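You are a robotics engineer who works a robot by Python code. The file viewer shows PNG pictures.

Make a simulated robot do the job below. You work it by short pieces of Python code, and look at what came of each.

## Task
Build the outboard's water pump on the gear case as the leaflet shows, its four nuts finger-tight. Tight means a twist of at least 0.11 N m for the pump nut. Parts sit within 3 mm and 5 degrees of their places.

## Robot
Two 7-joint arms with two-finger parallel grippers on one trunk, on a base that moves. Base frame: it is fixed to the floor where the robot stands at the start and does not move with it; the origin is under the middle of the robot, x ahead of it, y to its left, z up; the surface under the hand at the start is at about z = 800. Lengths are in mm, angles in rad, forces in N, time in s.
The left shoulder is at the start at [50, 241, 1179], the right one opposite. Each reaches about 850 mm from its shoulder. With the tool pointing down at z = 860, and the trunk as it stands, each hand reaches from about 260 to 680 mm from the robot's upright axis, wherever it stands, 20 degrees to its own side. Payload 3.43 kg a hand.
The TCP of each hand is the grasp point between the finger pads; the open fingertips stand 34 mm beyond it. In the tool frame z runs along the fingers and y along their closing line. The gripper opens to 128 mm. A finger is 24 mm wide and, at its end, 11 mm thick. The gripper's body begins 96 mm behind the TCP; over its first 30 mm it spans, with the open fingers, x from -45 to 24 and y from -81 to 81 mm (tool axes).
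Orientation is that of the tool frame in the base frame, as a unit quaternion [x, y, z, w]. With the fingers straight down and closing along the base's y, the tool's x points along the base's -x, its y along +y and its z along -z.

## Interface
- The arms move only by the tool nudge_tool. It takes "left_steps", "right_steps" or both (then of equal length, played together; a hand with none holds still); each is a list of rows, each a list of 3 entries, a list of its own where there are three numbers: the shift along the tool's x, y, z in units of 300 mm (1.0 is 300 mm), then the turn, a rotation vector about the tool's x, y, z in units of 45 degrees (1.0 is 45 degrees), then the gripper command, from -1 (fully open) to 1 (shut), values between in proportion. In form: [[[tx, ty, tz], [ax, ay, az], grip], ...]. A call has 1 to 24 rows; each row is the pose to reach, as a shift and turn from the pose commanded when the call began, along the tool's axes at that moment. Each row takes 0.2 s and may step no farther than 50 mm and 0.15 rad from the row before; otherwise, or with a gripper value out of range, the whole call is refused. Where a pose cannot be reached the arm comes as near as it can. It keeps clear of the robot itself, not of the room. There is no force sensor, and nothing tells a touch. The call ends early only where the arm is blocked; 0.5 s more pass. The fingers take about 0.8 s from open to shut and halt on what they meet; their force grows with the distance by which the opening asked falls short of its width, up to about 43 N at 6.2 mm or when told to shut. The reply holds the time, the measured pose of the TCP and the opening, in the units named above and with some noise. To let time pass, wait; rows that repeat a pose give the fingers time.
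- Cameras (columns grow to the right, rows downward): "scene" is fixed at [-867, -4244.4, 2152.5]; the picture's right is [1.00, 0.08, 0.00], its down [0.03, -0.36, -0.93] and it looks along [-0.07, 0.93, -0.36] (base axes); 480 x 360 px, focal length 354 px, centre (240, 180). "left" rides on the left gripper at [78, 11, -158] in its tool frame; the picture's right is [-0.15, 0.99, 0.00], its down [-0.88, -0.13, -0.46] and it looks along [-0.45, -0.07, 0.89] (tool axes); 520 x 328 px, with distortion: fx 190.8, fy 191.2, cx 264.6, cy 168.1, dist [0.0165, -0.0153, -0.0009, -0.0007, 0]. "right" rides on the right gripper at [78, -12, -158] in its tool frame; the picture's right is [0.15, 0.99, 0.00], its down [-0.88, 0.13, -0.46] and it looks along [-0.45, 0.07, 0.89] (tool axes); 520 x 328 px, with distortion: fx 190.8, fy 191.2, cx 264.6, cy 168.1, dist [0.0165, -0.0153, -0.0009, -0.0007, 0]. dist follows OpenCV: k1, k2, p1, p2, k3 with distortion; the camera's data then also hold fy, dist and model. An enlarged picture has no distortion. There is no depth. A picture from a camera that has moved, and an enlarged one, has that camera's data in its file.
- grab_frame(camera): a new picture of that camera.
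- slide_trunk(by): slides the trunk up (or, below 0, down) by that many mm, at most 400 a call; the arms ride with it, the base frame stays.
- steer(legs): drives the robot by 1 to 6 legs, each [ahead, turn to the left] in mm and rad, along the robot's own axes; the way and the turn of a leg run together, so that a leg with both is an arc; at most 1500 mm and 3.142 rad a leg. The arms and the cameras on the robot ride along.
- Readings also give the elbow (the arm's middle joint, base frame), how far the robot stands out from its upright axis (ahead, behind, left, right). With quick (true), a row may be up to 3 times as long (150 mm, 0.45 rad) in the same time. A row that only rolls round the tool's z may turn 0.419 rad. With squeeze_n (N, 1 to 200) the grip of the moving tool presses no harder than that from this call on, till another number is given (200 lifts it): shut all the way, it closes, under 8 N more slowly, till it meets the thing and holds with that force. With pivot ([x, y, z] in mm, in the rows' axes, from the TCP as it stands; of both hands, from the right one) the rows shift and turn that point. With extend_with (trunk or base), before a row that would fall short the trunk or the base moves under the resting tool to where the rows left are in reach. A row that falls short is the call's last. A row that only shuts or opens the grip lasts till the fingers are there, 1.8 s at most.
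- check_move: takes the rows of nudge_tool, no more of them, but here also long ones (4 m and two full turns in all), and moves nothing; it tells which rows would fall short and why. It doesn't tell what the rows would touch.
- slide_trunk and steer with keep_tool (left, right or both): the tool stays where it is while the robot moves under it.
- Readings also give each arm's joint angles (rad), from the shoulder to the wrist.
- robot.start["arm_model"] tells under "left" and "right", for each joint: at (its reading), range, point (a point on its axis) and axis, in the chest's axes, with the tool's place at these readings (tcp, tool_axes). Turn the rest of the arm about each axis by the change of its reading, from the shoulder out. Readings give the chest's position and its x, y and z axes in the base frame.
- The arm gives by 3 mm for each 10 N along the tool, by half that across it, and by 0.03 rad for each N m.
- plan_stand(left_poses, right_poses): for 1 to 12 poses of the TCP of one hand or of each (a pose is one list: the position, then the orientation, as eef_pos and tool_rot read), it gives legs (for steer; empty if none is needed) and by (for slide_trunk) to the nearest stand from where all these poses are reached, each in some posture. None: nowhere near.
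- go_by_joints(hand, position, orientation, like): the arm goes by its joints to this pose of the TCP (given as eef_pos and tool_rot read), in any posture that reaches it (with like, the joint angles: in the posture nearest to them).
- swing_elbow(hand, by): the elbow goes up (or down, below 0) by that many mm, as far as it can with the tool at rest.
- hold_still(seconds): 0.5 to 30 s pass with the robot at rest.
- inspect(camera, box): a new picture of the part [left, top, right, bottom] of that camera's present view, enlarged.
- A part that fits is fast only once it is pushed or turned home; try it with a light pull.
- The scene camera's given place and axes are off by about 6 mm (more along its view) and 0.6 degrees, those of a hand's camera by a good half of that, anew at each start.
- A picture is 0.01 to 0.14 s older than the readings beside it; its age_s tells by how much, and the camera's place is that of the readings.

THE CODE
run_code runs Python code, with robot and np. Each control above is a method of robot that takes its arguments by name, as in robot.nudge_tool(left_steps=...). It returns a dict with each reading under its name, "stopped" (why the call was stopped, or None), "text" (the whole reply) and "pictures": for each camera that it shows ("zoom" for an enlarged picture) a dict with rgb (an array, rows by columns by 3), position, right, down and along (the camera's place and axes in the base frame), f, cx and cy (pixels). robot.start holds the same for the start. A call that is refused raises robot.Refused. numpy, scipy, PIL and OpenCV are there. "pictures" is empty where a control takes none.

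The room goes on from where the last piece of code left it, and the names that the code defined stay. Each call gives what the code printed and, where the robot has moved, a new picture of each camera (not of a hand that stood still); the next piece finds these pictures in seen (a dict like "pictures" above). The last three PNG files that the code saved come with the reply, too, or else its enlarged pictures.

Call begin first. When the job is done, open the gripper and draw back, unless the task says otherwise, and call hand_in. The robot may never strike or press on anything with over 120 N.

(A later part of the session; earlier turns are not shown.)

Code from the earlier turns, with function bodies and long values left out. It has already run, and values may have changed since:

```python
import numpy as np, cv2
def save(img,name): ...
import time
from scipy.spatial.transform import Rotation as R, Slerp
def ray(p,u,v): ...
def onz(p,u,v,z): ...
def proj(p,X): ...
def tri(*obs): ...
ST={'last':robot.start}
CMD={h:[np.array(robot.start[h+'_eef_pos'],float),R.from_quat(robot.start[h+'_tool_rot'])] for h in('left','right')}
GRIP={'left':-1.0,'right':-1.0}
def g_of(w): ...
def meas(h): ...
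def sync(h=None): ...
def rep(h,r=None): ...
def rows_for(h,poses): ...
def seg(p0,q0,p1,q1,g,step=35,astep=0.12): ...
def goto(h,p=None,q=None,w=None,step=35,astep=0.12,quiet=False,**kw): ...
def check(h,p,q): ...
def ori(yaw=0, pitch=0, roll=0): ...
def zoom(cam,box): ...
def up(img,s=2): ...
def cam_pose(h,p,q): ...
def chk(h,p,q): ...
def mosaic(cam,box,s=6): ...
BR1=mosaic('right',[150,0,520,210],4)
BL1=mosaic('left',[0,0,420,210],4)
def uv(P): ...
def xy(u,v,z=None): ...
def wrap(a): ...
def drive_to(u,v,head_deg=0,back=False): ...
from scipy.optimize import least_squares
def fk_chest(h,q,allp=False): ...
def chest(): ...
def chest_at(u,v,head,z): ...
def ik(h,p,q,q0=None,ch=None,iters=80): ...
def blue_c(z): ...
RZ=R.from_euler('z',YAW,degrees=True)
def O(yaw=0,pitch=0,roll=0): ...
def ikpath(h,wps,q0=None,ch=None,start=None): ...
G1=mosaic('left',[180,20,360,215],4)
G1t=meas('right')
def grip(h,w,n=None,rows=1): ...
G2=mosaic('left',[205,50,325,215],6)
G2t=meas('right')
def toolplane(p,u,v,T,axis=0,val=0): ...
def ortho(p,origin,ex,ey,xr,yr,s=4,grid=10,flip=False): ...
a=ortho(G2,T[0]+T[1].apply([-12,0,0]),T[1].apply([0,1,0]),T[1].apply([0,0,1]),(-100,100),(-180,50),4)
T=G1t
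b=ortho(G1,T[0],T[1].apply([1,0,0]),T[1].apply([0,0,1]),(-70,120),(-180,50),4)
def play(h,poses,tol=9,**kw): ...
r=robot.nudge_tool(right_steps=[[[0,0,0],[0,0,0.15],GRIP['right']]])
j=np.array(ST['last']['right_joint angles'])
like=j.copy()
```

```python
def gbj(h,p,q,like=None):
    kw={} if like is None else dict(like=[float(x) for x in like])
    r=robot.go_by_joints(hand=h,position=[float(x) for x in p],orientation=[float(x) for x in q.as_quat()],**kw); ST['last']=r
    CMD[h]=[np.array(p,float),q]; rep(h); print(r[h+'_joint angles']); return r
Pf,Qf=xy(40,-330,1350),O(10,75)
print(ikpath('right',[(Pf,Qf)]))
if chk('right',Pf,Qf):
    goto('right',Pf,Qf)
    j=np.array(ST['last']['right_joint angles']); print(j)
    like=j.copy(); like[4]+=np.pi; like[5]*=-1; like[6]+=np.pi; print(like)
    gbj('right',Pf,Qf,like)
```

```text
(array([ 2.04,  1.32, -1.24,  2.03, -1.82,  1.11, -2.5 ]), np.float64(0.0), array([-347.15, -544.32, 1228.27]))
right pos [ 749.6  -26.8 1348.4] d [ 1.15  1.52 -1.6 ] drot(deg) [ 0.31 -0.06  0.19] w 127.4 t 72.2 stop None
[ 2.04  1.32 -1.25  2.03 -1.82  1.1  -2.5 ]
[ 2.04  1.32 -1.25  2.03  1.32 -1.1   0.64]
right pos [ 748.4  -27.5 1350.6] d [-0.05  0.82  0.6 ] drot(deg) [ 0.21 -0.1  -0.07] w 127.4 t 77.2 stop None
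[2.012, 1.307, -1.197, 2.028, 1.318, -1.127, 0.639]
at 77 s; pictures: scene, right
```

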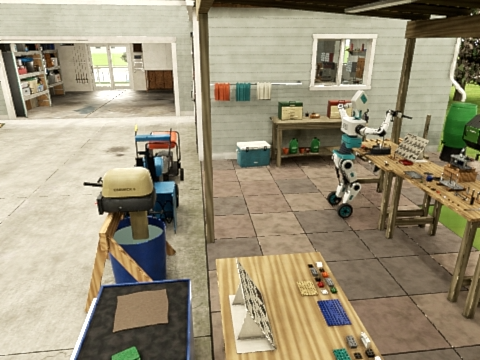

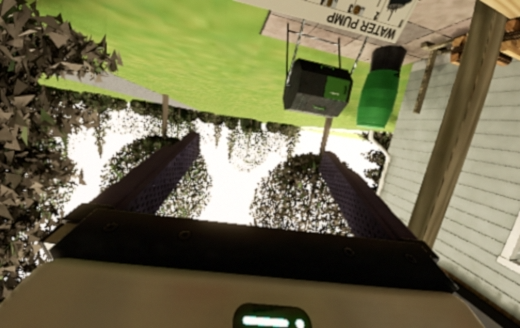

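```python
VIEWS={}
def snap(h,name=None,box=(40,0,490,215),s=3):
    ST['last']=robot.hold_still(seconds=0.5)
    m=mosaic(h,list(box),s); m['q']=ST['last'][h+'_joint angles']
    if name: VIEWS[name]=m
    return m
goto('right',xy(-60,-330,1180),O(0,25))
RV=[(-60,-330,1050,0,15),(20,-330,1020,-30,20),(-100,-250,1030,-50,5),(-130,-140,1020,45,35),(-20,-200,1020,45,30),(-10,-140,1010,90,35),(-60,-260,1030,130,10)]
t0=time.time()
for i,(u,v,z,y,p) in enumerate(RV):
    if chk('right',xy(u,v,z),O(y,p)):
        goto('right',xy(u,v,z),O(y,p),quiet=True); snap('right','R%d'%i); print(i,ST['last']['right_joint angles'],uv(ST['last']['right_elbow']),time.time()-t0)
goto('right',xy(-60,-330,1080),O(30,20))
def sheet(ims,cols=3,w=520):
    ims=[cv2.resize(i,(w,int(w*i.shape[0]/i.shape[1])),interpolation=cv2.INTER_AREA) for i in ims]; H=max(i.shape[0] for i in ims)
    ims=[np.pad(i,((0,H-i.shape[0]),(0,0),(0,0))) for i in ims]
    while len(ims)%cols: ims.append(ims[0]*0)
    return np.vstack([np.hstack(ims[i:i+cols]) for i in range(0,len(ims),cols)])
save(sheet([VIEWS[k]['rgb'] for k in VIEWS if k[0]=='R']),'a.png')
```

```text
right pos [ 651.6  -47.  1180.7] d [1.37 0.1  0.7 ] drot(deg) [ 0.16 -0.16 -0.33] w 127.4 t 79.4 stop None
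0 [1.751, 1.278, -1.435, 2.136, 1.585, -1.627, 0.84] [-323.21 -538.8  1201.6 ] 6.537084579467773
1 [1.669, 1.031, -1.499, 1.925, 1.325, -1.634, 1.374] [-255.71 -508.43 1197.3 ] 14.579469919204712
2 [1.73, 0.986, -1.445, 2.166, 1.709, -1.778, 2.042] [-243.12 -501.67 1213.8 ] 20.160866737365723
right hand would fall short: row 1 (row 1: joint 4 at its end (1 is at the shoulder); short by 44.0 mm and 0.681 rad; the last pose is in reach with the trunk moved by -100.0 mm; with extend_with the robot looks for a place from which the rows are in reach)
4 [1.494, 1.133, -1.354, 2.155, 1.506, -1.203, 0.236] [-278.18 -521.04 1181.7 ] 26.996922492980957
5 [1.415, 0.902, -1.312, 1.773, 1.918, -1.269, -0.77] [-223.11 -481.17 1160.6 ] 33.05785036087036
6 [1.553, 0.984, -1.319, 1.852, 1.803, -1.772, -1.375] [-241.17 -500.52 1193.1 ] 38.561384439468384
right pos [ 650.2  -46.7 1080.4] d [-0.03  0.4   0.4 ] drot(deg) [ 0.13 -0.08 -0.3 ] w 127.4 t 98.1 stop None
at 98 s; pictures: scene, right, a.png
```

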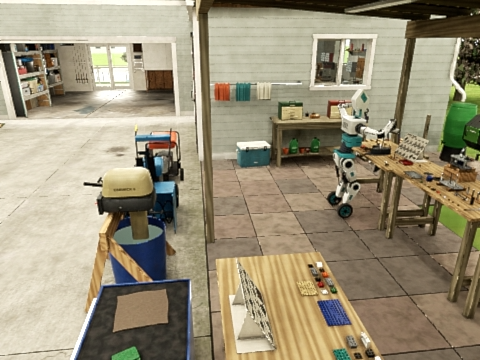

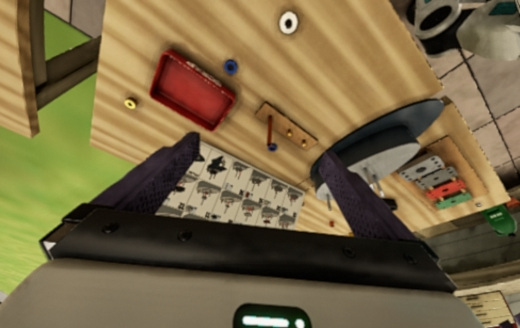

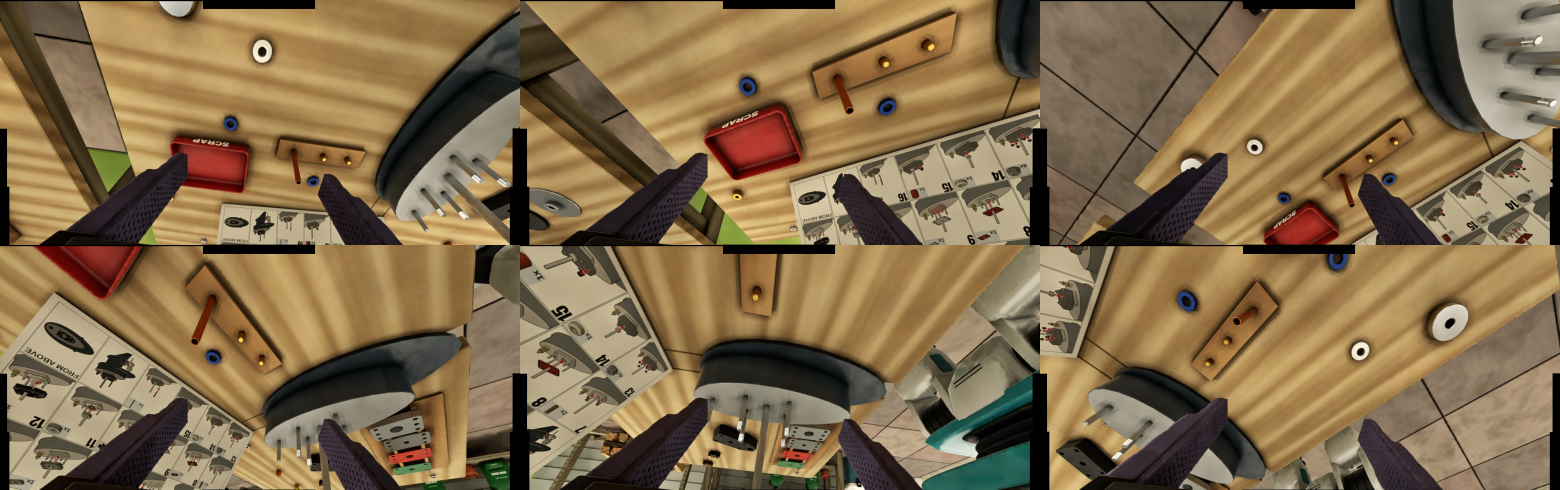

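```python
LV=[(-60,330,1040,0,5),(60,400,1000,20,25),(-80,300,1030,60,5),(0,330,1030,-40,5),(-20,200,1020,-45,30),(0,140,1010,-90,35),(-60,260,1030,-130,10),(60,300,1000,-10,25)]
for i,(u,v,z,y,p) in enumerate(LV):
    if chk('left',xy(u,v,z),O(y,p)):
        goto('left',xy(u,v,z),O(y,p),quiet=True); snap('left','L%d'%i); print(i,ST['last']['left_joint angles'],uv(ST['last']['left_elbow']))
save(sheet([VIEWS[k]['rgb'] for k in VIEWS if k[0]=='L']),'a.png')
```

```text
0 [-0.408, 2.143, 0.414, 2.018, 1.967, -1.236, 0.651] [-325.64  489.75 1342.6 ]
1 [-0.6, 2.206, 0.342, 1.836, 1.595, -0.869, 1.061] [-285.28  476.13 1333.  ]
2 [-0.41, 2.304, 0.386, 2.11, 2.018, -1.164, 1.817] [-310.62  461.23 1378.2 ]
3 [-0.707, 2.175, 0.649, 1.754, 2.011, -1.267, -0.159] [-278.24  481.   1321.5 ]
4 [-0.696, 2.054, 0.681, 2.178, 1.754, -0.784, 0.157] [-297.47  500.76 1297.9 ]
5 [-1.061, 2.248, 0.935, 1.778, 2.382, -0.916, -1.058] [-223.77  462.34 1279.1 ]
6 [-0.787, 2.19, 0.803, 1.873, 2.133, -1.368, -1.573] [-263.7   476.08 1312.3 ]
7 [-0.679, 2.262, 0.459, 1.902, 1.717, -0.735, 0.63] [-268.53  467.33 1336.4 ]
at 119 s; pictures: scene, left, a.png
```

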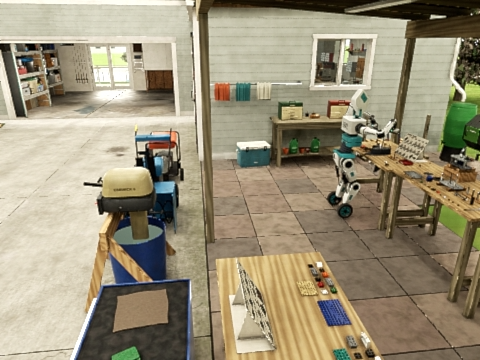

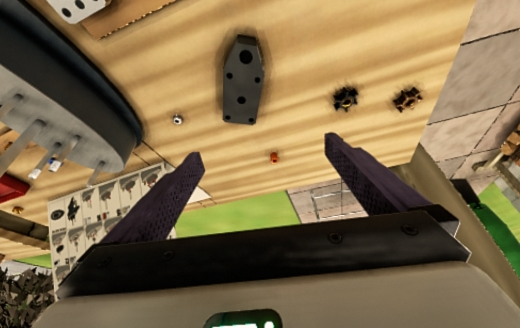

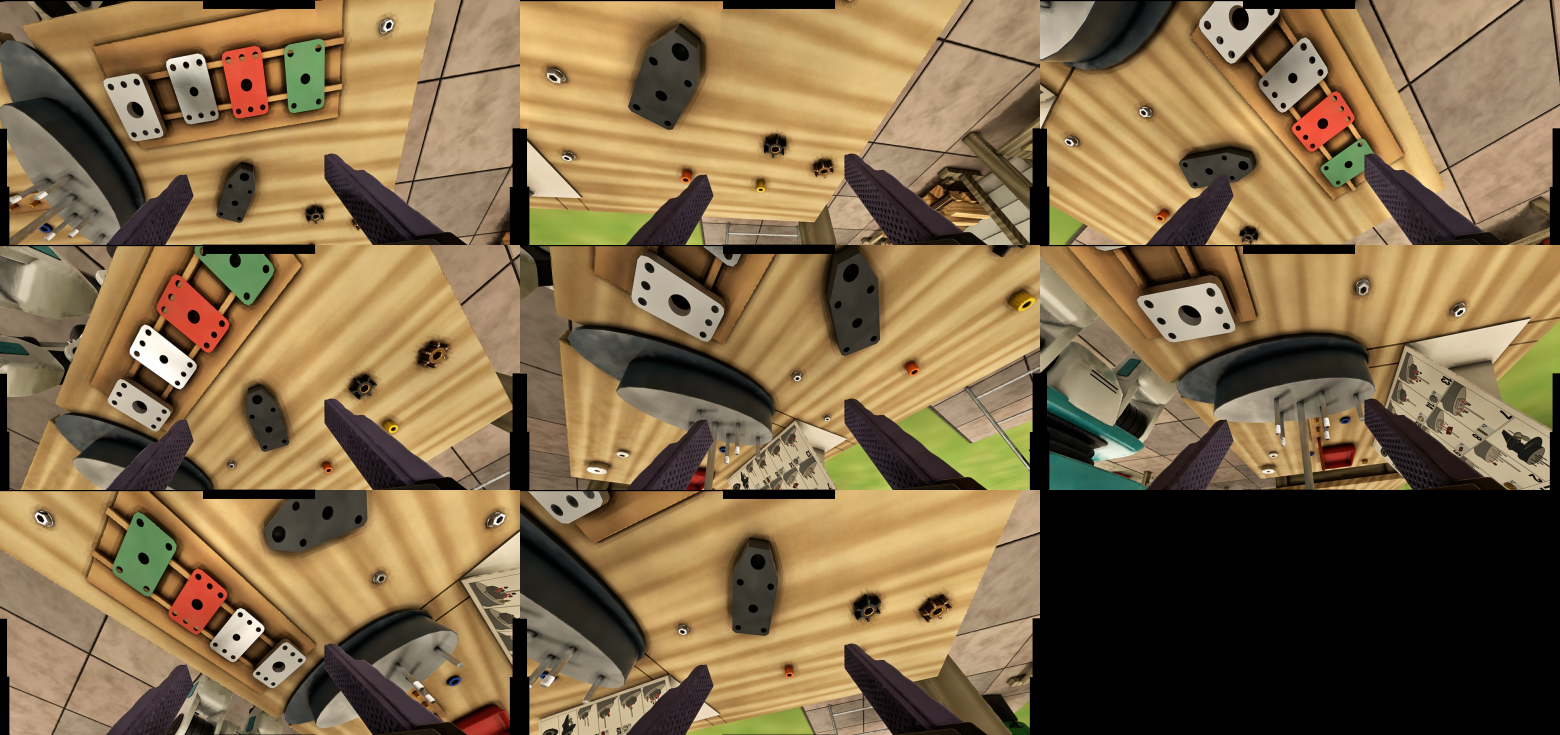

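```python
EU=RZ.apply([1,0,0]); EV=RZ.apply([0,1,0]); EZ=np.array([0,0,1.])
def top(p,u,v,z,ru,rv=None,s=4,grid=10):
    # picture columns = v, rows = u (as the hand cameras see it with yaw 0)
    rv=rv or ru
    return ortho(p,xy(0,0,z),EV,EU,(v-rv,v+rv),(u-ru,u+ru),s,grid)
save(np.vstack([top(VIEWS['L0'],-120,330,822,70,240,3.2),top(VIEWS['L2'],-120,330,822,70,240,3.2)]),'a.png')
```

```text
at 119 s; pictures: a.png
```

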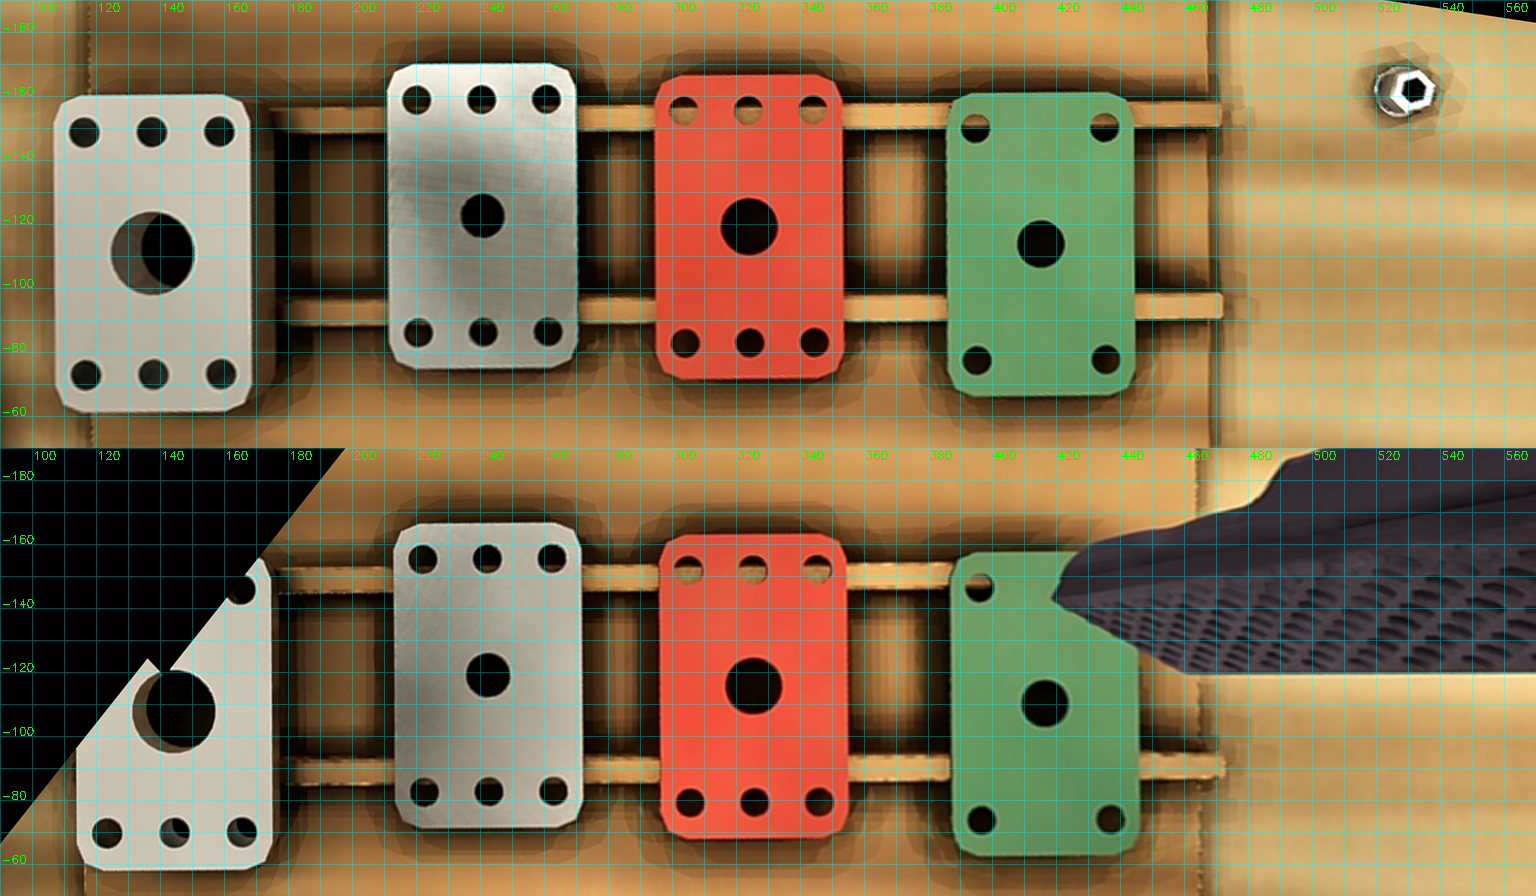

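```python
ims=[top(VIEWS['R0'],-125,-345,815,30,s=5),top(VIEWS['R6'],-150,-470,822,40,s=3.75),top(VIEWS['R1'],-5,-385,807,25,s=6),top(VIEWS['R1'],102,-195,807,25,s=6),top(VIEWS['R1'],29,-260,914,25,s=6),
top(VIEWS['R1'],29,-175,828,37.5,s=4),top(VIEWS['R1'],210,-525,812,25,s=6),top(VIEWS['R2'],0,0,940,50,s=3),top(VIEWS['L7'],85,265,829,75,s=2),top(VIEWS['L7'],168,434,815,30,s=5),
top(VIEWS['L7'],213,547,815,30,s=5),top(VIEWS['L4'],272,270,820,25,s=6),top(VIEWS['L3'],285,424,820,25,s=6),top(VIEWS['L5'],101,128,812,20,s=7.5),top(VIEWS['L5'],249,72,812,20,s=7.5)]
save(sheet(ims,5,300),'a.png')
```

```text
at 119 s; pictures: a.png
```

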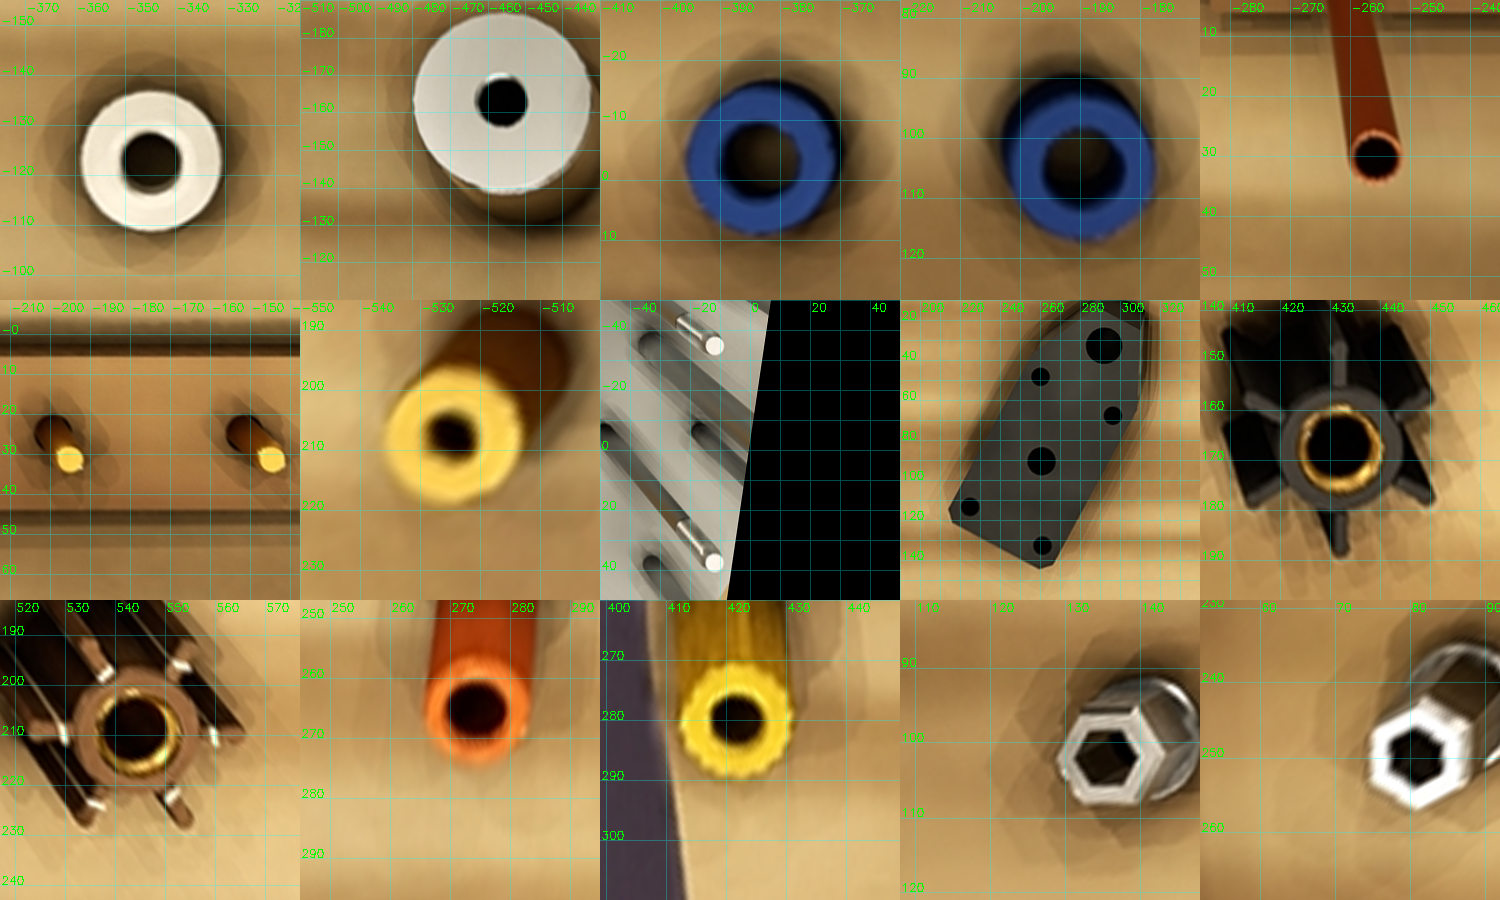

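```python
from scipy import ndimage as ndi
def sample(img,q):
    return ndi.map_coordinates(img,[q[...,1],q[...,0]],order=1,mode='constant',cval=np.nan)
def chan(p,mode):
    key='_'+mode
    if key not in p:
        im=p['rgb'].astype(np.float32)
        g={'gray':lambda:im.mean(2),'blue':lambda:im[...,2]-im[...,0]*0.5,'R':lambda:im[...,0],'G':lambda:im[...,1],'B':lambda:im[...,2],'max':lambda:im.max(2),
           'red':lambda:im[...,0]-im[...,1],'green':lambda:im[...,1]-im[...,0],'BR':lambda:im[...,2]-im[...,0]}[mode]()
        g=cv2.GaussianBlur(g,(0,0),0.7); g[(p['rgb'].max(2)==0)&(ndi.maximum_filter(p['rgb'].max(2),15)==0)]=np.nan
        p[key]=g
    return p[key]
def findc(p,C,rad,pol,mode='gray',sr=5,ex=None,ey=None,step=0.2,ang=None):
    # circle in plane (ex,ey) through C; rad list or value; pol=+1 brighter outside. Returns centre (3D), radius, score, fraction of rim found
    ex=EU if ex is None else ex; ey=EV if ey is None else ey
    rads=np.atleast_1d(rad); E=sr+rads.max()+2; xs=np.arange(-E,E+1e-6,step); X,Y=np.meshgrid(xs,xs)
    Pw=np.array(C)+X.reshape(-1,1)*ex+Y.reshape(-1,1)*ey
    if ((Pw-p['position'])@p['along']).min()<20: return None
    im=sample(chan(p,mode),proj(p,Pw).reshape(X.shape+(2,)))
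    if np.isnan(im).mean()>0.3: return None
    gy,gx=np.gradient(im,step); gx=np.nan_to_num(gx); gy=np.nan_to_num(gy)
    mg=np.hypot(gx,gy)+1e-6; k=mg**-0.5; gx*=k; gy*=k
    th=np.linspace(0,2*np.pi,96,endpoint=False) if ang is None else np.radians(np.linspace(ang[0],ang[1],96)); best=None
    n=int((rads.max()+1)/step)+1
    for r_ in rads:
        kx=np.zeros((2*n+1,2*n+1));ky=kx.copy()
        for t in th:
            x=n+r_*np.cos(t)/step;y=n+r_*np.sin(t)/step;i=int(y);j=int(x);a=y-i;b=x-j
            for di,dj,w in((0,0,(1-a)*(1-b)),(1,0,a*(1-b)),(0,1,(1-a)*b),(1,1,a*b)):
                kx[i+di,j+dj]+=w*np.cos(t);ky[i+di,j+dj]+=w*np.sin(t)
        S=pol*(cv2.filter2D(gx,-1,kx)+cv2.filter2D(gy,-1,ky))/len(th); S=cv2.GaussianBlur(S,(0,0),0.8)
        S2=np.where(np.hypot(X,Y)<=sr,S,-1e9); i,j=np.unravel_index(S2.argmax(),S.shape)
        if best is None or S[i,j]>best[0]:
            dx=0.5*(S[i,j-1]-S[i,j+1])/(S[i,j-1]-2*S[i,j]+S[i,j+1]-1e-9); dy=0.5*(S[i-1,j]-S[i+1,j])/(S[i-1,j]-2*S[i,j]+S[i+1,j]-1e-9)
            best=(S[i,j],xs[j]+np.clip(dx,-1,1)*step,xs[i]+np.clip(dy,-1,1)*step,r_)
    s,x,y,r_=best
    q=np.stack([(x+r_*np.cos(th)+E)/step,(y+r_*np.sin(th)+E)/step],1)
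    a,b=sample(gx,q),sample(gy,q); fr=np.mean(pol*(a*np.cos(th)+b*np.sin(th))/(np.hypot(a,b)+1e-9)>0.85)
    return np.array(C)+x*ex+y*ey,r_,s,fr
FE={}
for n,(u,v,z,rc,md) in dict(base=(-110,146,835,12.5,'gray'),wear=(-121,241,822,6.7,'gray'),red=(-118,324,822,8.7,'R'),green=(-112,415,822,7.2,'G')).items():
    FE[n]=[xy(u,v,z),rc,1,md]
    for a in(-1,1):
        for b in(-1,0,1):
            if n=='green' and b==0: continue
            if n in('green','red') and a==-1: continue
            FE['%s%d%d'%(n,a,b)]=[xy(u+36*a,v+20*b,z),4.5,1,md]
for n,(u,v,z,rc,pol,md) in dict(h0=(90.5,260.5,829,7,1,'gray'),h1=(48,260,829,4.6,1,'gray'),h2=(67.5,296,829,4.6,1,'gray'),h3=(113,224.5,829,4.6,1,'gray'),h4=(132.5,261,829,4.6,1,'gray'),ho=(33,292,829,9,1,'gray'),
  sling=(-123,-345,815,6,1,'gray'),cup=(-163,-456,822,6.7,1,'gray'),seal1=(-4,-383,807,12.2,-1,'blue'),seal2=(104,-191,807,12.2,-1,'blue'),tube=(30,-257,914,3.4,1,'R'),d1=(30.5,-197,828,3.2,-1,'G'),d2=(30.5,-147,828,3.2,-1,'G'),
  bush=(207,-526,812,11.2,-1,'G'),sNR=(-36,-20,940,3,-1,'gray'),sNL=(-36,20,940,3,-1,'gray'),sFR=(36,-20,940,3,-1,'gray'),sFL=(36,20,940,3,-1,'gray'),rod=(92,0,925,3,-1,'gray'),
  imp1=(168,432,815,6.7,1,'gray'),imp2=(208,544,815,6.7,1,'gray'),grom=(265,274,820,4.6,1,'R'),coup=(280,422,820,4.4,1,'R')).items():
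    FE[n]=[xy(u,v,z),rc,pol,md]
VIEWS['BR1']=BR1; VIEWS['BL1']=BL1
HE={'left':np.zeros(6),'right':np.zeros(6)}
def adj(p,x):
    # camera moved by x (mm, rad; in its own axes)
    Rm=np.stack([p['right'],p['down'],p['along']],1); Rm=R.from_matrix(Rm).as_matrix(); R2=Rm@R.from_rotvec(x[3:]).as_matrix()
    o=dict(p); o.update(position=p['position']+Rm@x[:3],right=R2[:,0],down=R2[:,1],along=R2[:,2]); return o
def detect(sr,DV=None):
    obs=[]
    for vn,p in VIEWS.items():
        for m_ in('gray','R','G','blue'): chan(p,m_)
        pc=adj(p,HE[p['cam']]+(DV[vn] if DV else 0))
        for n,(C,rc,pol,md) in FE.items():
            d=C-pc['position']; D=np.linalg.norm(d)
            if -d[2]/D<0.45 or D>620: continue
            f=findc(pc,C,[rc-.3,rc,rc+.3],pol,md,sr,step=0.25)
            if f and f[3]>0.7 and f[2]>2.5: obs.append((vn,n,proj(pc,f[0]),f[1],f[2],f[3]))
    return obs
t0=time.time(); obs=detect(8); print(len(obs),time.time()-t0)
from collections import Counter
print(Counter(o[0] for o in obs)); print(Counter(o[1] for o in obs))
```

```text
249 24.990241050720215
Counter({'L3': 31, 'BL1': 30, 'L0': 29, 'L6': 26, 'L2': 25, 'BR1': 16, 'L4': 15, 'R4': 13, 'L7': 11, 'R5': 10, 'L1': 10, 'L5': 9, 'R2': 8, 'R0': 6, 'R1': 6, 'R6': 4})
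Counter({'base1-1': 11, 'base10': 11, 'base': 10, 'base-1-1': 9, 'base-10': 9, 'base11': 9, 'h0': 8, 'h1': 8, 'h2': 8, 'h3': 8, 'ho': 8, 'seal2': 7, 'wear-1-1': 7, 'wear1-1': 7, 'h4': 7, 'tube': 6, 'd1': 6, 'd2': 6, 'base-11': 6, 'wear': 5, 'wear-10': 5, 'wear-11': 5, 'wear10': 5, 'wear11': 5, 'red': 5, 'red1-1': 5, 'red10': 5, 'red11': 5, 'green': 5, 'green1-1': 5, 'green11': 5, 'imp1': 5, 'sling': 4, 'seal1': 4, 'grom': 4, 'rod': 4, 'sFR': 3, 'sFL': 3, 'imp2': 3, 'coup': 3, 'sNR': 2, 'bush': 1, 'cup': 1, 'sNL': 1})
at 119 s; pictures: none, as the robot has not moved
```

```python
from scipy.sparse import lil_matrix
def ba(obs):
    vs=sorted({o[0] for o in obs}); cnt=Counter(o[1] for o in obs); fs=sorted(n for n in cnt if cnt[n]>=2); obs=[o for o in obs if o[1] in fs]
    byv={v:([fs.index(o[1]) for o in obs if o[0]==v],np.array([o[2] for o in obs if o[0]==v])) for v in vs}
    base={v:{k:VIEWS[v][k] for k in('position','right','down','along','f','cx','cy')} for v in vs}
    x0=np.r_[HE['left'],HE['right'],np.zeros(6*len(vs)),np.concatenate([FE[n][0] for n in fs])]
    sv=np.array([.6,.6,.6,.0012,.0012,.0012]); sh=np.array([4,4,4,.008,.008,.008])
    def f(x,det=False):
        he={'left':x[:6],'right':x[6:12]}; dv=x[12:12+6*len(vs)].reshape(-1,6); P=x[12+6*len(vs):].reshape(-1,3); out=[]
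        for i,v in enumerate(vs):
            idx,px=byv[v]
            if len(idx)==0: continue
            e=(np.atleast_2d(proj(adj(base[v],he[VIEWS[v]['cam']]+dv[i]),P[idx]))-px)/0.4
            if det: print(v,len(idx),'rms px',round(0.4*np.sqrt(np.median((e**2).sum(1))),2),'bad',[fs[idx[k]] for k in np.where(np.linalg.norm(e,axis=1)>4)[0]],dv[i][:3],np.degrees(dv[i][3:]))
            n=np.linalg.norm(e,axis=1,keepdims=True)+1e-9; e=e/n*np.sqrt(4*np.log1p(n**2/4)); out.append(e.ravel())
        out+= [(dv/sv).ravel(),x[:6]/sh,x[6:12]/sh,(P.ravel()-x0[12+6*len(vs):])/20]
        return np.concatenate(out)
    s=least_squares(f,x0,x_scale='jac',max_nfev=60); x=s.x; f(x,True)
    cov=np.linalg.inv(s.jac.T@s.jac); print('sd',np.sqrt(np.diag(cov))[:12]*np.tile([1,1,1,57.3,57.3,57.3],2))
    HE['left']=x[:6];HE['right']=x[6:12]
    for n,P in zip(fs,x[12+6*len(vs):].reshape(-1,3)): FE[n][0]=P
    for h in HE: print(h,HE[h][:3],np.degrees(HE[h][3:]))
    return dict(zip(vs,x[12:12+6*len(vs)].reshape(-1,6)))
DV=ba(obs)
obs=detect(3,DV); print(len(obs)); DV=ba(obs)
cnt=Counter(o[1] for o in obs)
for n in FE: print(n,uv(FE[n][0]),cnt[n],round(np.mean([o[3] for o in obs if o[1]==n] or [0]),2),end=' | ')
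```

```text
BL1 30 rms px 0.09 bad [] [-0.29  0.23  0.62] [-0.04  0.01 -0.03]
BR1 15 rms px 0.11 bad [] [0.56 0.13 0.09] [-0.01  0.08 -0.06]
L0 29 rms px 0.08 bad ['sFL'] [ 0.11 -0.09 -0.41] [ 0.01  0.   -0.02]
L1 10 rms px 0.14 bad [] [-0.1   0.04  0.69] [-0.02 -0.01 -0.01]
L2 25 rms px 0.13 bad [] [-0.11 -0.25 -0.39] [ 0.06  0.01 -0.01]
L3 31 rms px 0.09 bad [] [ 0.12 -0.47  0.15] [ 0.04  0.07 -0.1 ]
L4 15 rms px 0.25 bad [] [0.18 0.75 0.71] [-0.11 -0.08  0.11]
L5 9 rms px 0.54 bad ['base11', 'd1', 'rod'] [-1.07  0.1  -0.18] [-0.   -0.07 -0.  ]
L6 26 rms px 0.08 bad [] [ 0.43  0.04 -0.65] [0.02 0.03 0.01]
L7 11 rms px 0.05 bad [] [ 0.75 -0.39 -0.4 ] [0.04 0.03 0.05]
R0 6 rms px 0.08 bad [] [ 0.42  0.31 -0.22] [-0.02  0.04  0.03]
R1 5 rms px 0.08 bad [] [-0.18 -0.33 -0.13] [ 0.01  0.01 -0.02]
R2 8 rms px 0.16 bad [] [-0.95  0.34  0.48] [-0.04 -0.12  0.04]
R4 13 rms px 0.09 bad [] [ 0.08 -0.36  0.35] [ 0.07  0.   -0.01]
R5 10 rms px 0.15 bad [] [ 0.45  0.09 -0.39] [-0.03  0.08  0.02]
R6 3 rms px 0.3 bad ['tube'] [-0.35 -0.21 -0.11] [ 0.02 -0.08 -0.01]
sd [0.38 0.74 0.72 0.06 0.06 0.06 0.53 0.89 0.77 0.07 0.07 0.07]
left [ 1.35 -2.39  5.56] [-0.1   0.27  0.03]
right [ 1.66 -1.05  3.46] [-0.22  0.38 -0.16]
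252
BL1 31 rms px 0.06 bad [] [-0.16  0.15  0.46] [-0.05 -0.   -0.02]
BR1 15 rms px 0.12 bad [] [0.44 0.01 0.17] [-0.02  0.07 -0.06]
L0 28 rms px 0.08 bad [] [ 0.17 -0.08 -0.44] [ 0.01  0.01 -0.01]
L1 10 rms px 0.14 bad [] [-0.23  0.1   0.66] [-0.01  0.01 -0.01]
L2 26 rms px 0.1 bad [] [-0.05 -0.09 -0.36] [0.05 0.01 0.  ]
L3 31 rms px 0.05 bad [] [ 0.18 -0.5   0.12] [ 0.05  0.06 -0.09]
L4 16 rms px 0.11 bad [] [0.12 0.67 0.83] [-0.11 -0.03  0.07]
L5 9 rms px 0.13 bad ['rod'] [-1.09  0.1   0.12] [ 0.   -0.08  0.  ]
L6 26 rms px 0.05 bad [] [ 0.31  0.02 -0.7 ] [0.03 0.01 0.01]
L7 11 rms px 0.06 bad [] [ 0.8  -0.44 -0.55] [0.03 0.03 0.04]
R0 7 rms px 0.17 bad [] [0.65 0.42 0.32] [-0.01  0.01  0.06]
R1 5 rms px 0.11 bad [] [ 0.01 -0.46 -0.29] [ 0.02  0.02 -0.  ]
R2 8 rms px 0.14 bad [] [-1.1   0.34  0.23] [-0.03 -0.11  0.03]
R4 13 rms px 0.07 bad [] [-0.08 -0.39  0.43] [ 0.06 -0.03 -0.02]
R5 9 rms px 0.16 bad [] [ 0.09 -0.01 -0.55] [-0.03  0.03  0.02]
R6 6 rms px 0.14 bad [] [ 0.03  0.05 -0.21] [-0.    0.02 -0.04]
sd [0.36 0.72 0.7  0.06 0.06 0.06 0.39 0.83 0.76 0.06 0.06 0.06]
left [ 1.37 -2.54  5.79] [-0.1   0.27  0.05]
right [ 1.43 -1.34  4.25] [-0.26  0.5  -0.17]
base [-110.87  151.13  834.25] 10 12.2 | base-1-1 [-146.67  130.81  834.2 ] 9 4.33 | base-10 [-146.85  150.81  834.22] 9 4.37 | base-11 [-147.01  170.79  834.21] 8 4.39 | base1-1 [-74.69 131.46 834.18] 11 4.36 | base10 [-74.87 151.44 834.19] 11 4.42 | base11 [-75.07 171.39 834.09] 9 4.4 | wear [-121.11  244.94  820.06] 5 6.7 | wear-1-1 [-156.83  224.65  820.31] 6 4.35 | wear-10 [-157.    244.63  820.19] 5 4.38 | wear-11 [-157.14  264.62  820.22] 5 4.38 | wear1-1 [-84.93 225.27 820.19] 7 4.33 | wear10 [-85.15 245.24 820.01] 5 4.38 | wear11 [-85.33 265.23 819.95] 5 4.38 | red [-117.85  327.27  819.36] 5 8.7 | red1-1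 [-81.7  307.58 819.52] 5 4.38 | red10 [-81.89 327.57 819.5 ] 5 4.44 | red11 [-82.06 347.56 819.55] 5 4.5 | green [-112.58  417.55  819.43] 5 7.2 | green1-1 [-76.45 397.91 819.47] 5 4.44 | green11 [-76.84 437.86 819.61] 5 4.5 | h0 [ 90.1  265.71 831.01] 8 6.85 | h1 [ 48.95 265.09 830.92] 8 4.45 | h2 [ 67.83 300.36 831.  ] 8 4.45 | h3 [112.33 231.03 831.03] 8 4.41 | h4 [131.23 266.29 831.05] 7 4.34 | ho [ 33.75 295.99 830.91] 8 8.81 | sling [-119.11 -340.12  811.54] 4 6.3 | cup [-163. -456.  822.] 1 6.4 | seal1 [   0.15 -379.84  807.62] 4 11.97 | seal2 [ 106.11 -187.44  807.08] 7 11.9 | tube [  33.6  -253.52  909.69] 6 3.35 | d1 [  33.02 -193.5   827.44] 6 3.2 | d2 [  32.58 -143.45  827.38] 7 3.2 | bush [ 207. -526.  812.] 0 0.0 | sNR [-34.73 -14.26 939.88] 4 2.85 | sNL [-36.  20. 940.] 0 0.0 | sFR [ 37.13 -13.6  939.8 ] 3 3.0 | sFL [ 36.82  26.38 939.85] 2 3.0 | rod [ 93.35   7.24 924.59] 5 3.06 | imp1 [165.89 433.34 816.44] 5 6.4 | imp2 [206.79 543.64 816.46] 3 6.4 | grom [267.11 272.91 820.34] 5 4.9 | coup [277.5  424.02 820.53] 3 4.3 |
at 119 s; pictures: none, as the robot has not moved
```

```python
a=np.array([FE[k][0] for k in('sNR','sFR','sFL','rod')])[:,:2]; b=np.array([[-36,-20],[36,-20],[36,20],[92,0]])
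s=least_squares(lambda x:(b@np.array([[np.cos(x[2]),np.sin(x[2])],[-np.sin(x[2]),np.cos(x[2])]])+x[:2]-a).ravel(),[647,290,0.19]); print(s.x,np.degrees(s.x[2]),s.fun)
SH=s.x[:2].copy(); YAW=float(np.degrees(s.x[2])); RZ=R.from_euler('z',YAW,degrees=True); EU=RZ.apply([1,0,0]); EV=RZ.apply([0,1,0])
CV={k:adj(p,HE[p['cam']]+DV[k]) for k,p in VIEWS.items()}
def camR(p): return R.from_matrix(np.stack([p['right'],p['down'],p['along']],1))
MOUNT={}
for h in('left','right'):
    ps=[p for p in VIEWS.values() if p['cam']==h]
    Rm=R.concatenate([p['tool'][1].inv()*camR(p) for p in ps]); tm=np.array([p['tool'][1].inv().apply(p['position']-p['tool'][0]) for p in ps])
    print(h,tm.mean(0),tm.std(0),np.round(Rm.mean().as_matrix().T,3).tolist(),np.degrees((Rm*Rm.mean().inv()).as_rotvec().std(0)))
    t0_=np.array([78,11.5 if h=='left' else -11.5,-158.])
    MOUNT[h]=[t0_+Rm.mean().apply(HE[h][:3]),Rm.mean()*R.from_rotvec(HE[h][3:])]; print(MOUNT[h][0])
def in_tool(p,h=None):
    h=h or p['cam']; t,q=MOUNT[h]; M=q.as_matrix(); o=dict(p); o.update(position=t,right=M[:,0],down=M[:,1],along=M[:,2]); return o
def draw(img,p,pts,col=(0,255,0),k=1,closed=False,off=(0,0)):
    q=(np.atleast_2d(proj(p,pts))-off+0.5)*k-0.5
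    cv2.polylines(img,[np.round(q*16).astype(np.int32)],closed,col,1,cv2.LINE_AA,4); return img
def fingers_overlay(m,w,k=2):
    pt=in_tool(m); im=up(m['rgb'],k)
    for sg in(-1,1):
        y0,y1=sg*w/2,sg*(w/2+11)
        draw(im,pt,[[-12,y0,-20],[-12,y0,34],[12,y0,34],[12,y0,-20]],k=k); draw(im,pt,[[12,y0,34],[12,y1,34],[12,y1,-10]],k=k)
    return im
ims=[];FG={}
for h in('left','right'):
    for w in(60,20):
        ww=grip(h,w); m=snap(h,box=(205,110,315,190),s=6); ww=ST['last'][h+'_gripper_width']; FG[h,w]=(m,ww); print(h,ww); ims.append(fingers_overlay(m,ww,1.15))
save(sheet(ims,2,760),'a.png')
```

```text
[647.13 294.48   0.2 ] 11.458645523648645 [ 0.05 -0.04  0.16  0.11  0.03  0.11 -0.24 -0.18]
left [  77.82   11.42 -158.41] [0.5  0.92 0.78] [[-0.146, 0.989, 0.0], [-0.881, -0.13, -0.455], [-0.451, -0.067, 0.89]] [0.03 0.05 0.09]
[  77.43   12.8  -151.69]
right [  76.97  -12.49 -157.68] [0.54 1.09 0.59] [[0.146, 0.989, 0.0], [-0.881, 0.13, -0.455], [-0.45, 0.067, 0.89]] [0.07 0.08 0.09]
[  77.47   -9.98 -153.61]
left 60.1
left 20.0
right 60.3
right 20.5
at 125 s; pictures: scene, right, left, a.png
```

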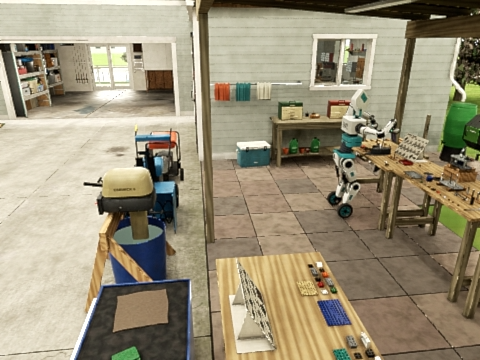

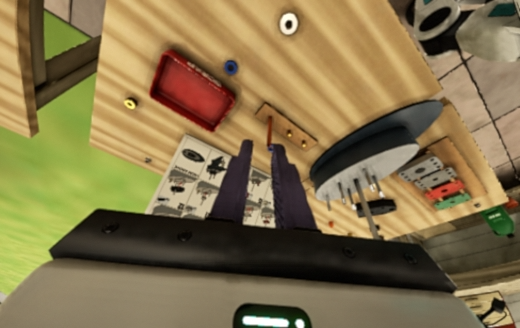

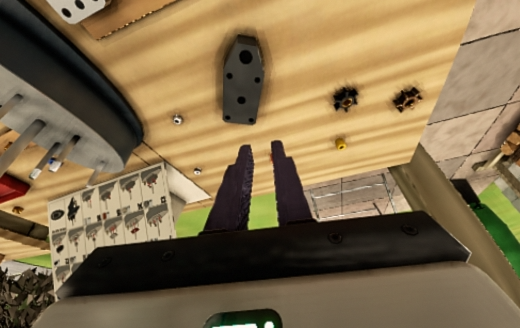

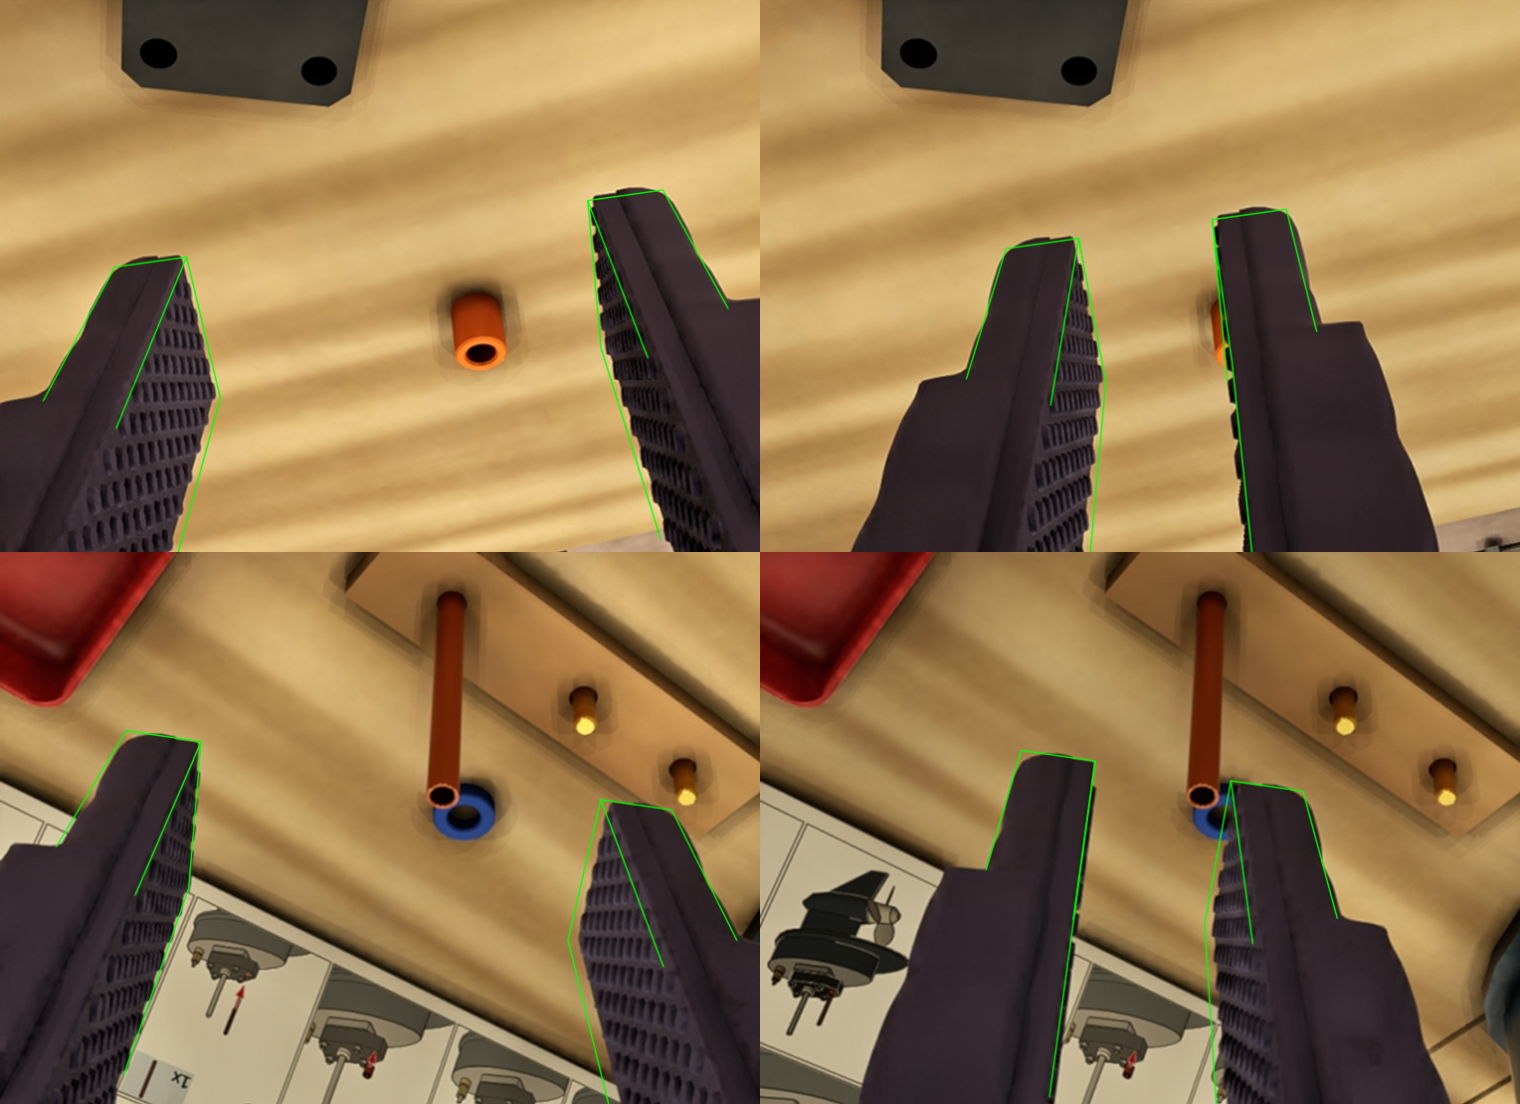

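```python
def side(p,u,v,z,rh,rz,s=4,grid=10):
    # upright plane through (u,v), square to the view
    C=xy(u,v,0); d=C-p['position']; d[2]=0; d/=np.linalg.norm(d); ex=np.cross(d,EZ)
    return ortho(p,C,ex,-EZ,(-rh,rh),(-z-rz,-z+rz),s,grid)
a=side(CV['BR1'],0,0,970,25,105,4); b=side(CV['BR1'],-36,-20,910,15,42,10,5); c=side(CV['R5'],36,-20,910,15,42,10,5); d=side(CV['BR1'],92,0,910,15,42,10,5)
e=top(CV['BR1'],-20,0,878.5,140,70,3)
H=min(i.shape[0] for i in(a,b,c,d,e)); save(np.hstack([i[:H] for i in(a,b,c,d,e)]),'a.png')
for px in[(288,675),(818,718)]: print('leaf bottom',uv(onz(CV['BR1'],*px,803)))
for px in[(103,463),(350,490),(348,630),(135,612)]: print('tray',uv(onz(CV['BR1'],*px,824)))
print('leaf top',uv([1049,-22,1077]))
print('shaft top',uv(tri((CV['BR1'],1200,819),(CV['BL1'],478,642))[0]))
for n in('bush','cup','sling','seal1','seal2','tube','d1','d2','base','wear','red','green','h0','ho','imp1','grom','coup'): print(n,uv(FE[n][0]))
```

```text
leaf bottom [ 209.98 -395.17  803.  ]
leaf bottom [190.59  23.28 803.  ]
tray [  41.9  -494.42  824.  ]
tray [  38.51 -347.6   824.  ]
tray [ 143.46 -346.84  824.  ]
tray [ 150.   -494.73  824.  ]
leaf top [ 330.99 -390.01 1077.  ]
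shaft top [  -0.49    0.18 1063.49]
bush [ 199.99 -534.34  812.  ]
cup [-169.21 -460.23  822.  ]
sling [-124.04 -344.84  811.54]
seal1 [  -5.23 -385.89  807.62]
seal2 [ 102.86 -194.67  807.08]
tube [  29.62 -259.94  909.69]
d1 [  29.72 -199.93  827.44]
d2 [  29.83 -149.87  827.38]
base [-110.34  146.29  834.25]
wear [-119.53  240.2   820.06]
red [-115.37  322.49  819.36]
green [-109.09  412.71  819.43]
h0 [ 91.89 258.62 831.01]
ho [ 35.88 289.53 830.91]
imp1 [169.54 425.4  816.44]
grom [268.97 263.85 820.34]
coup [281.04 414.84 820.53]
at 125 s; pictures: a.png
```

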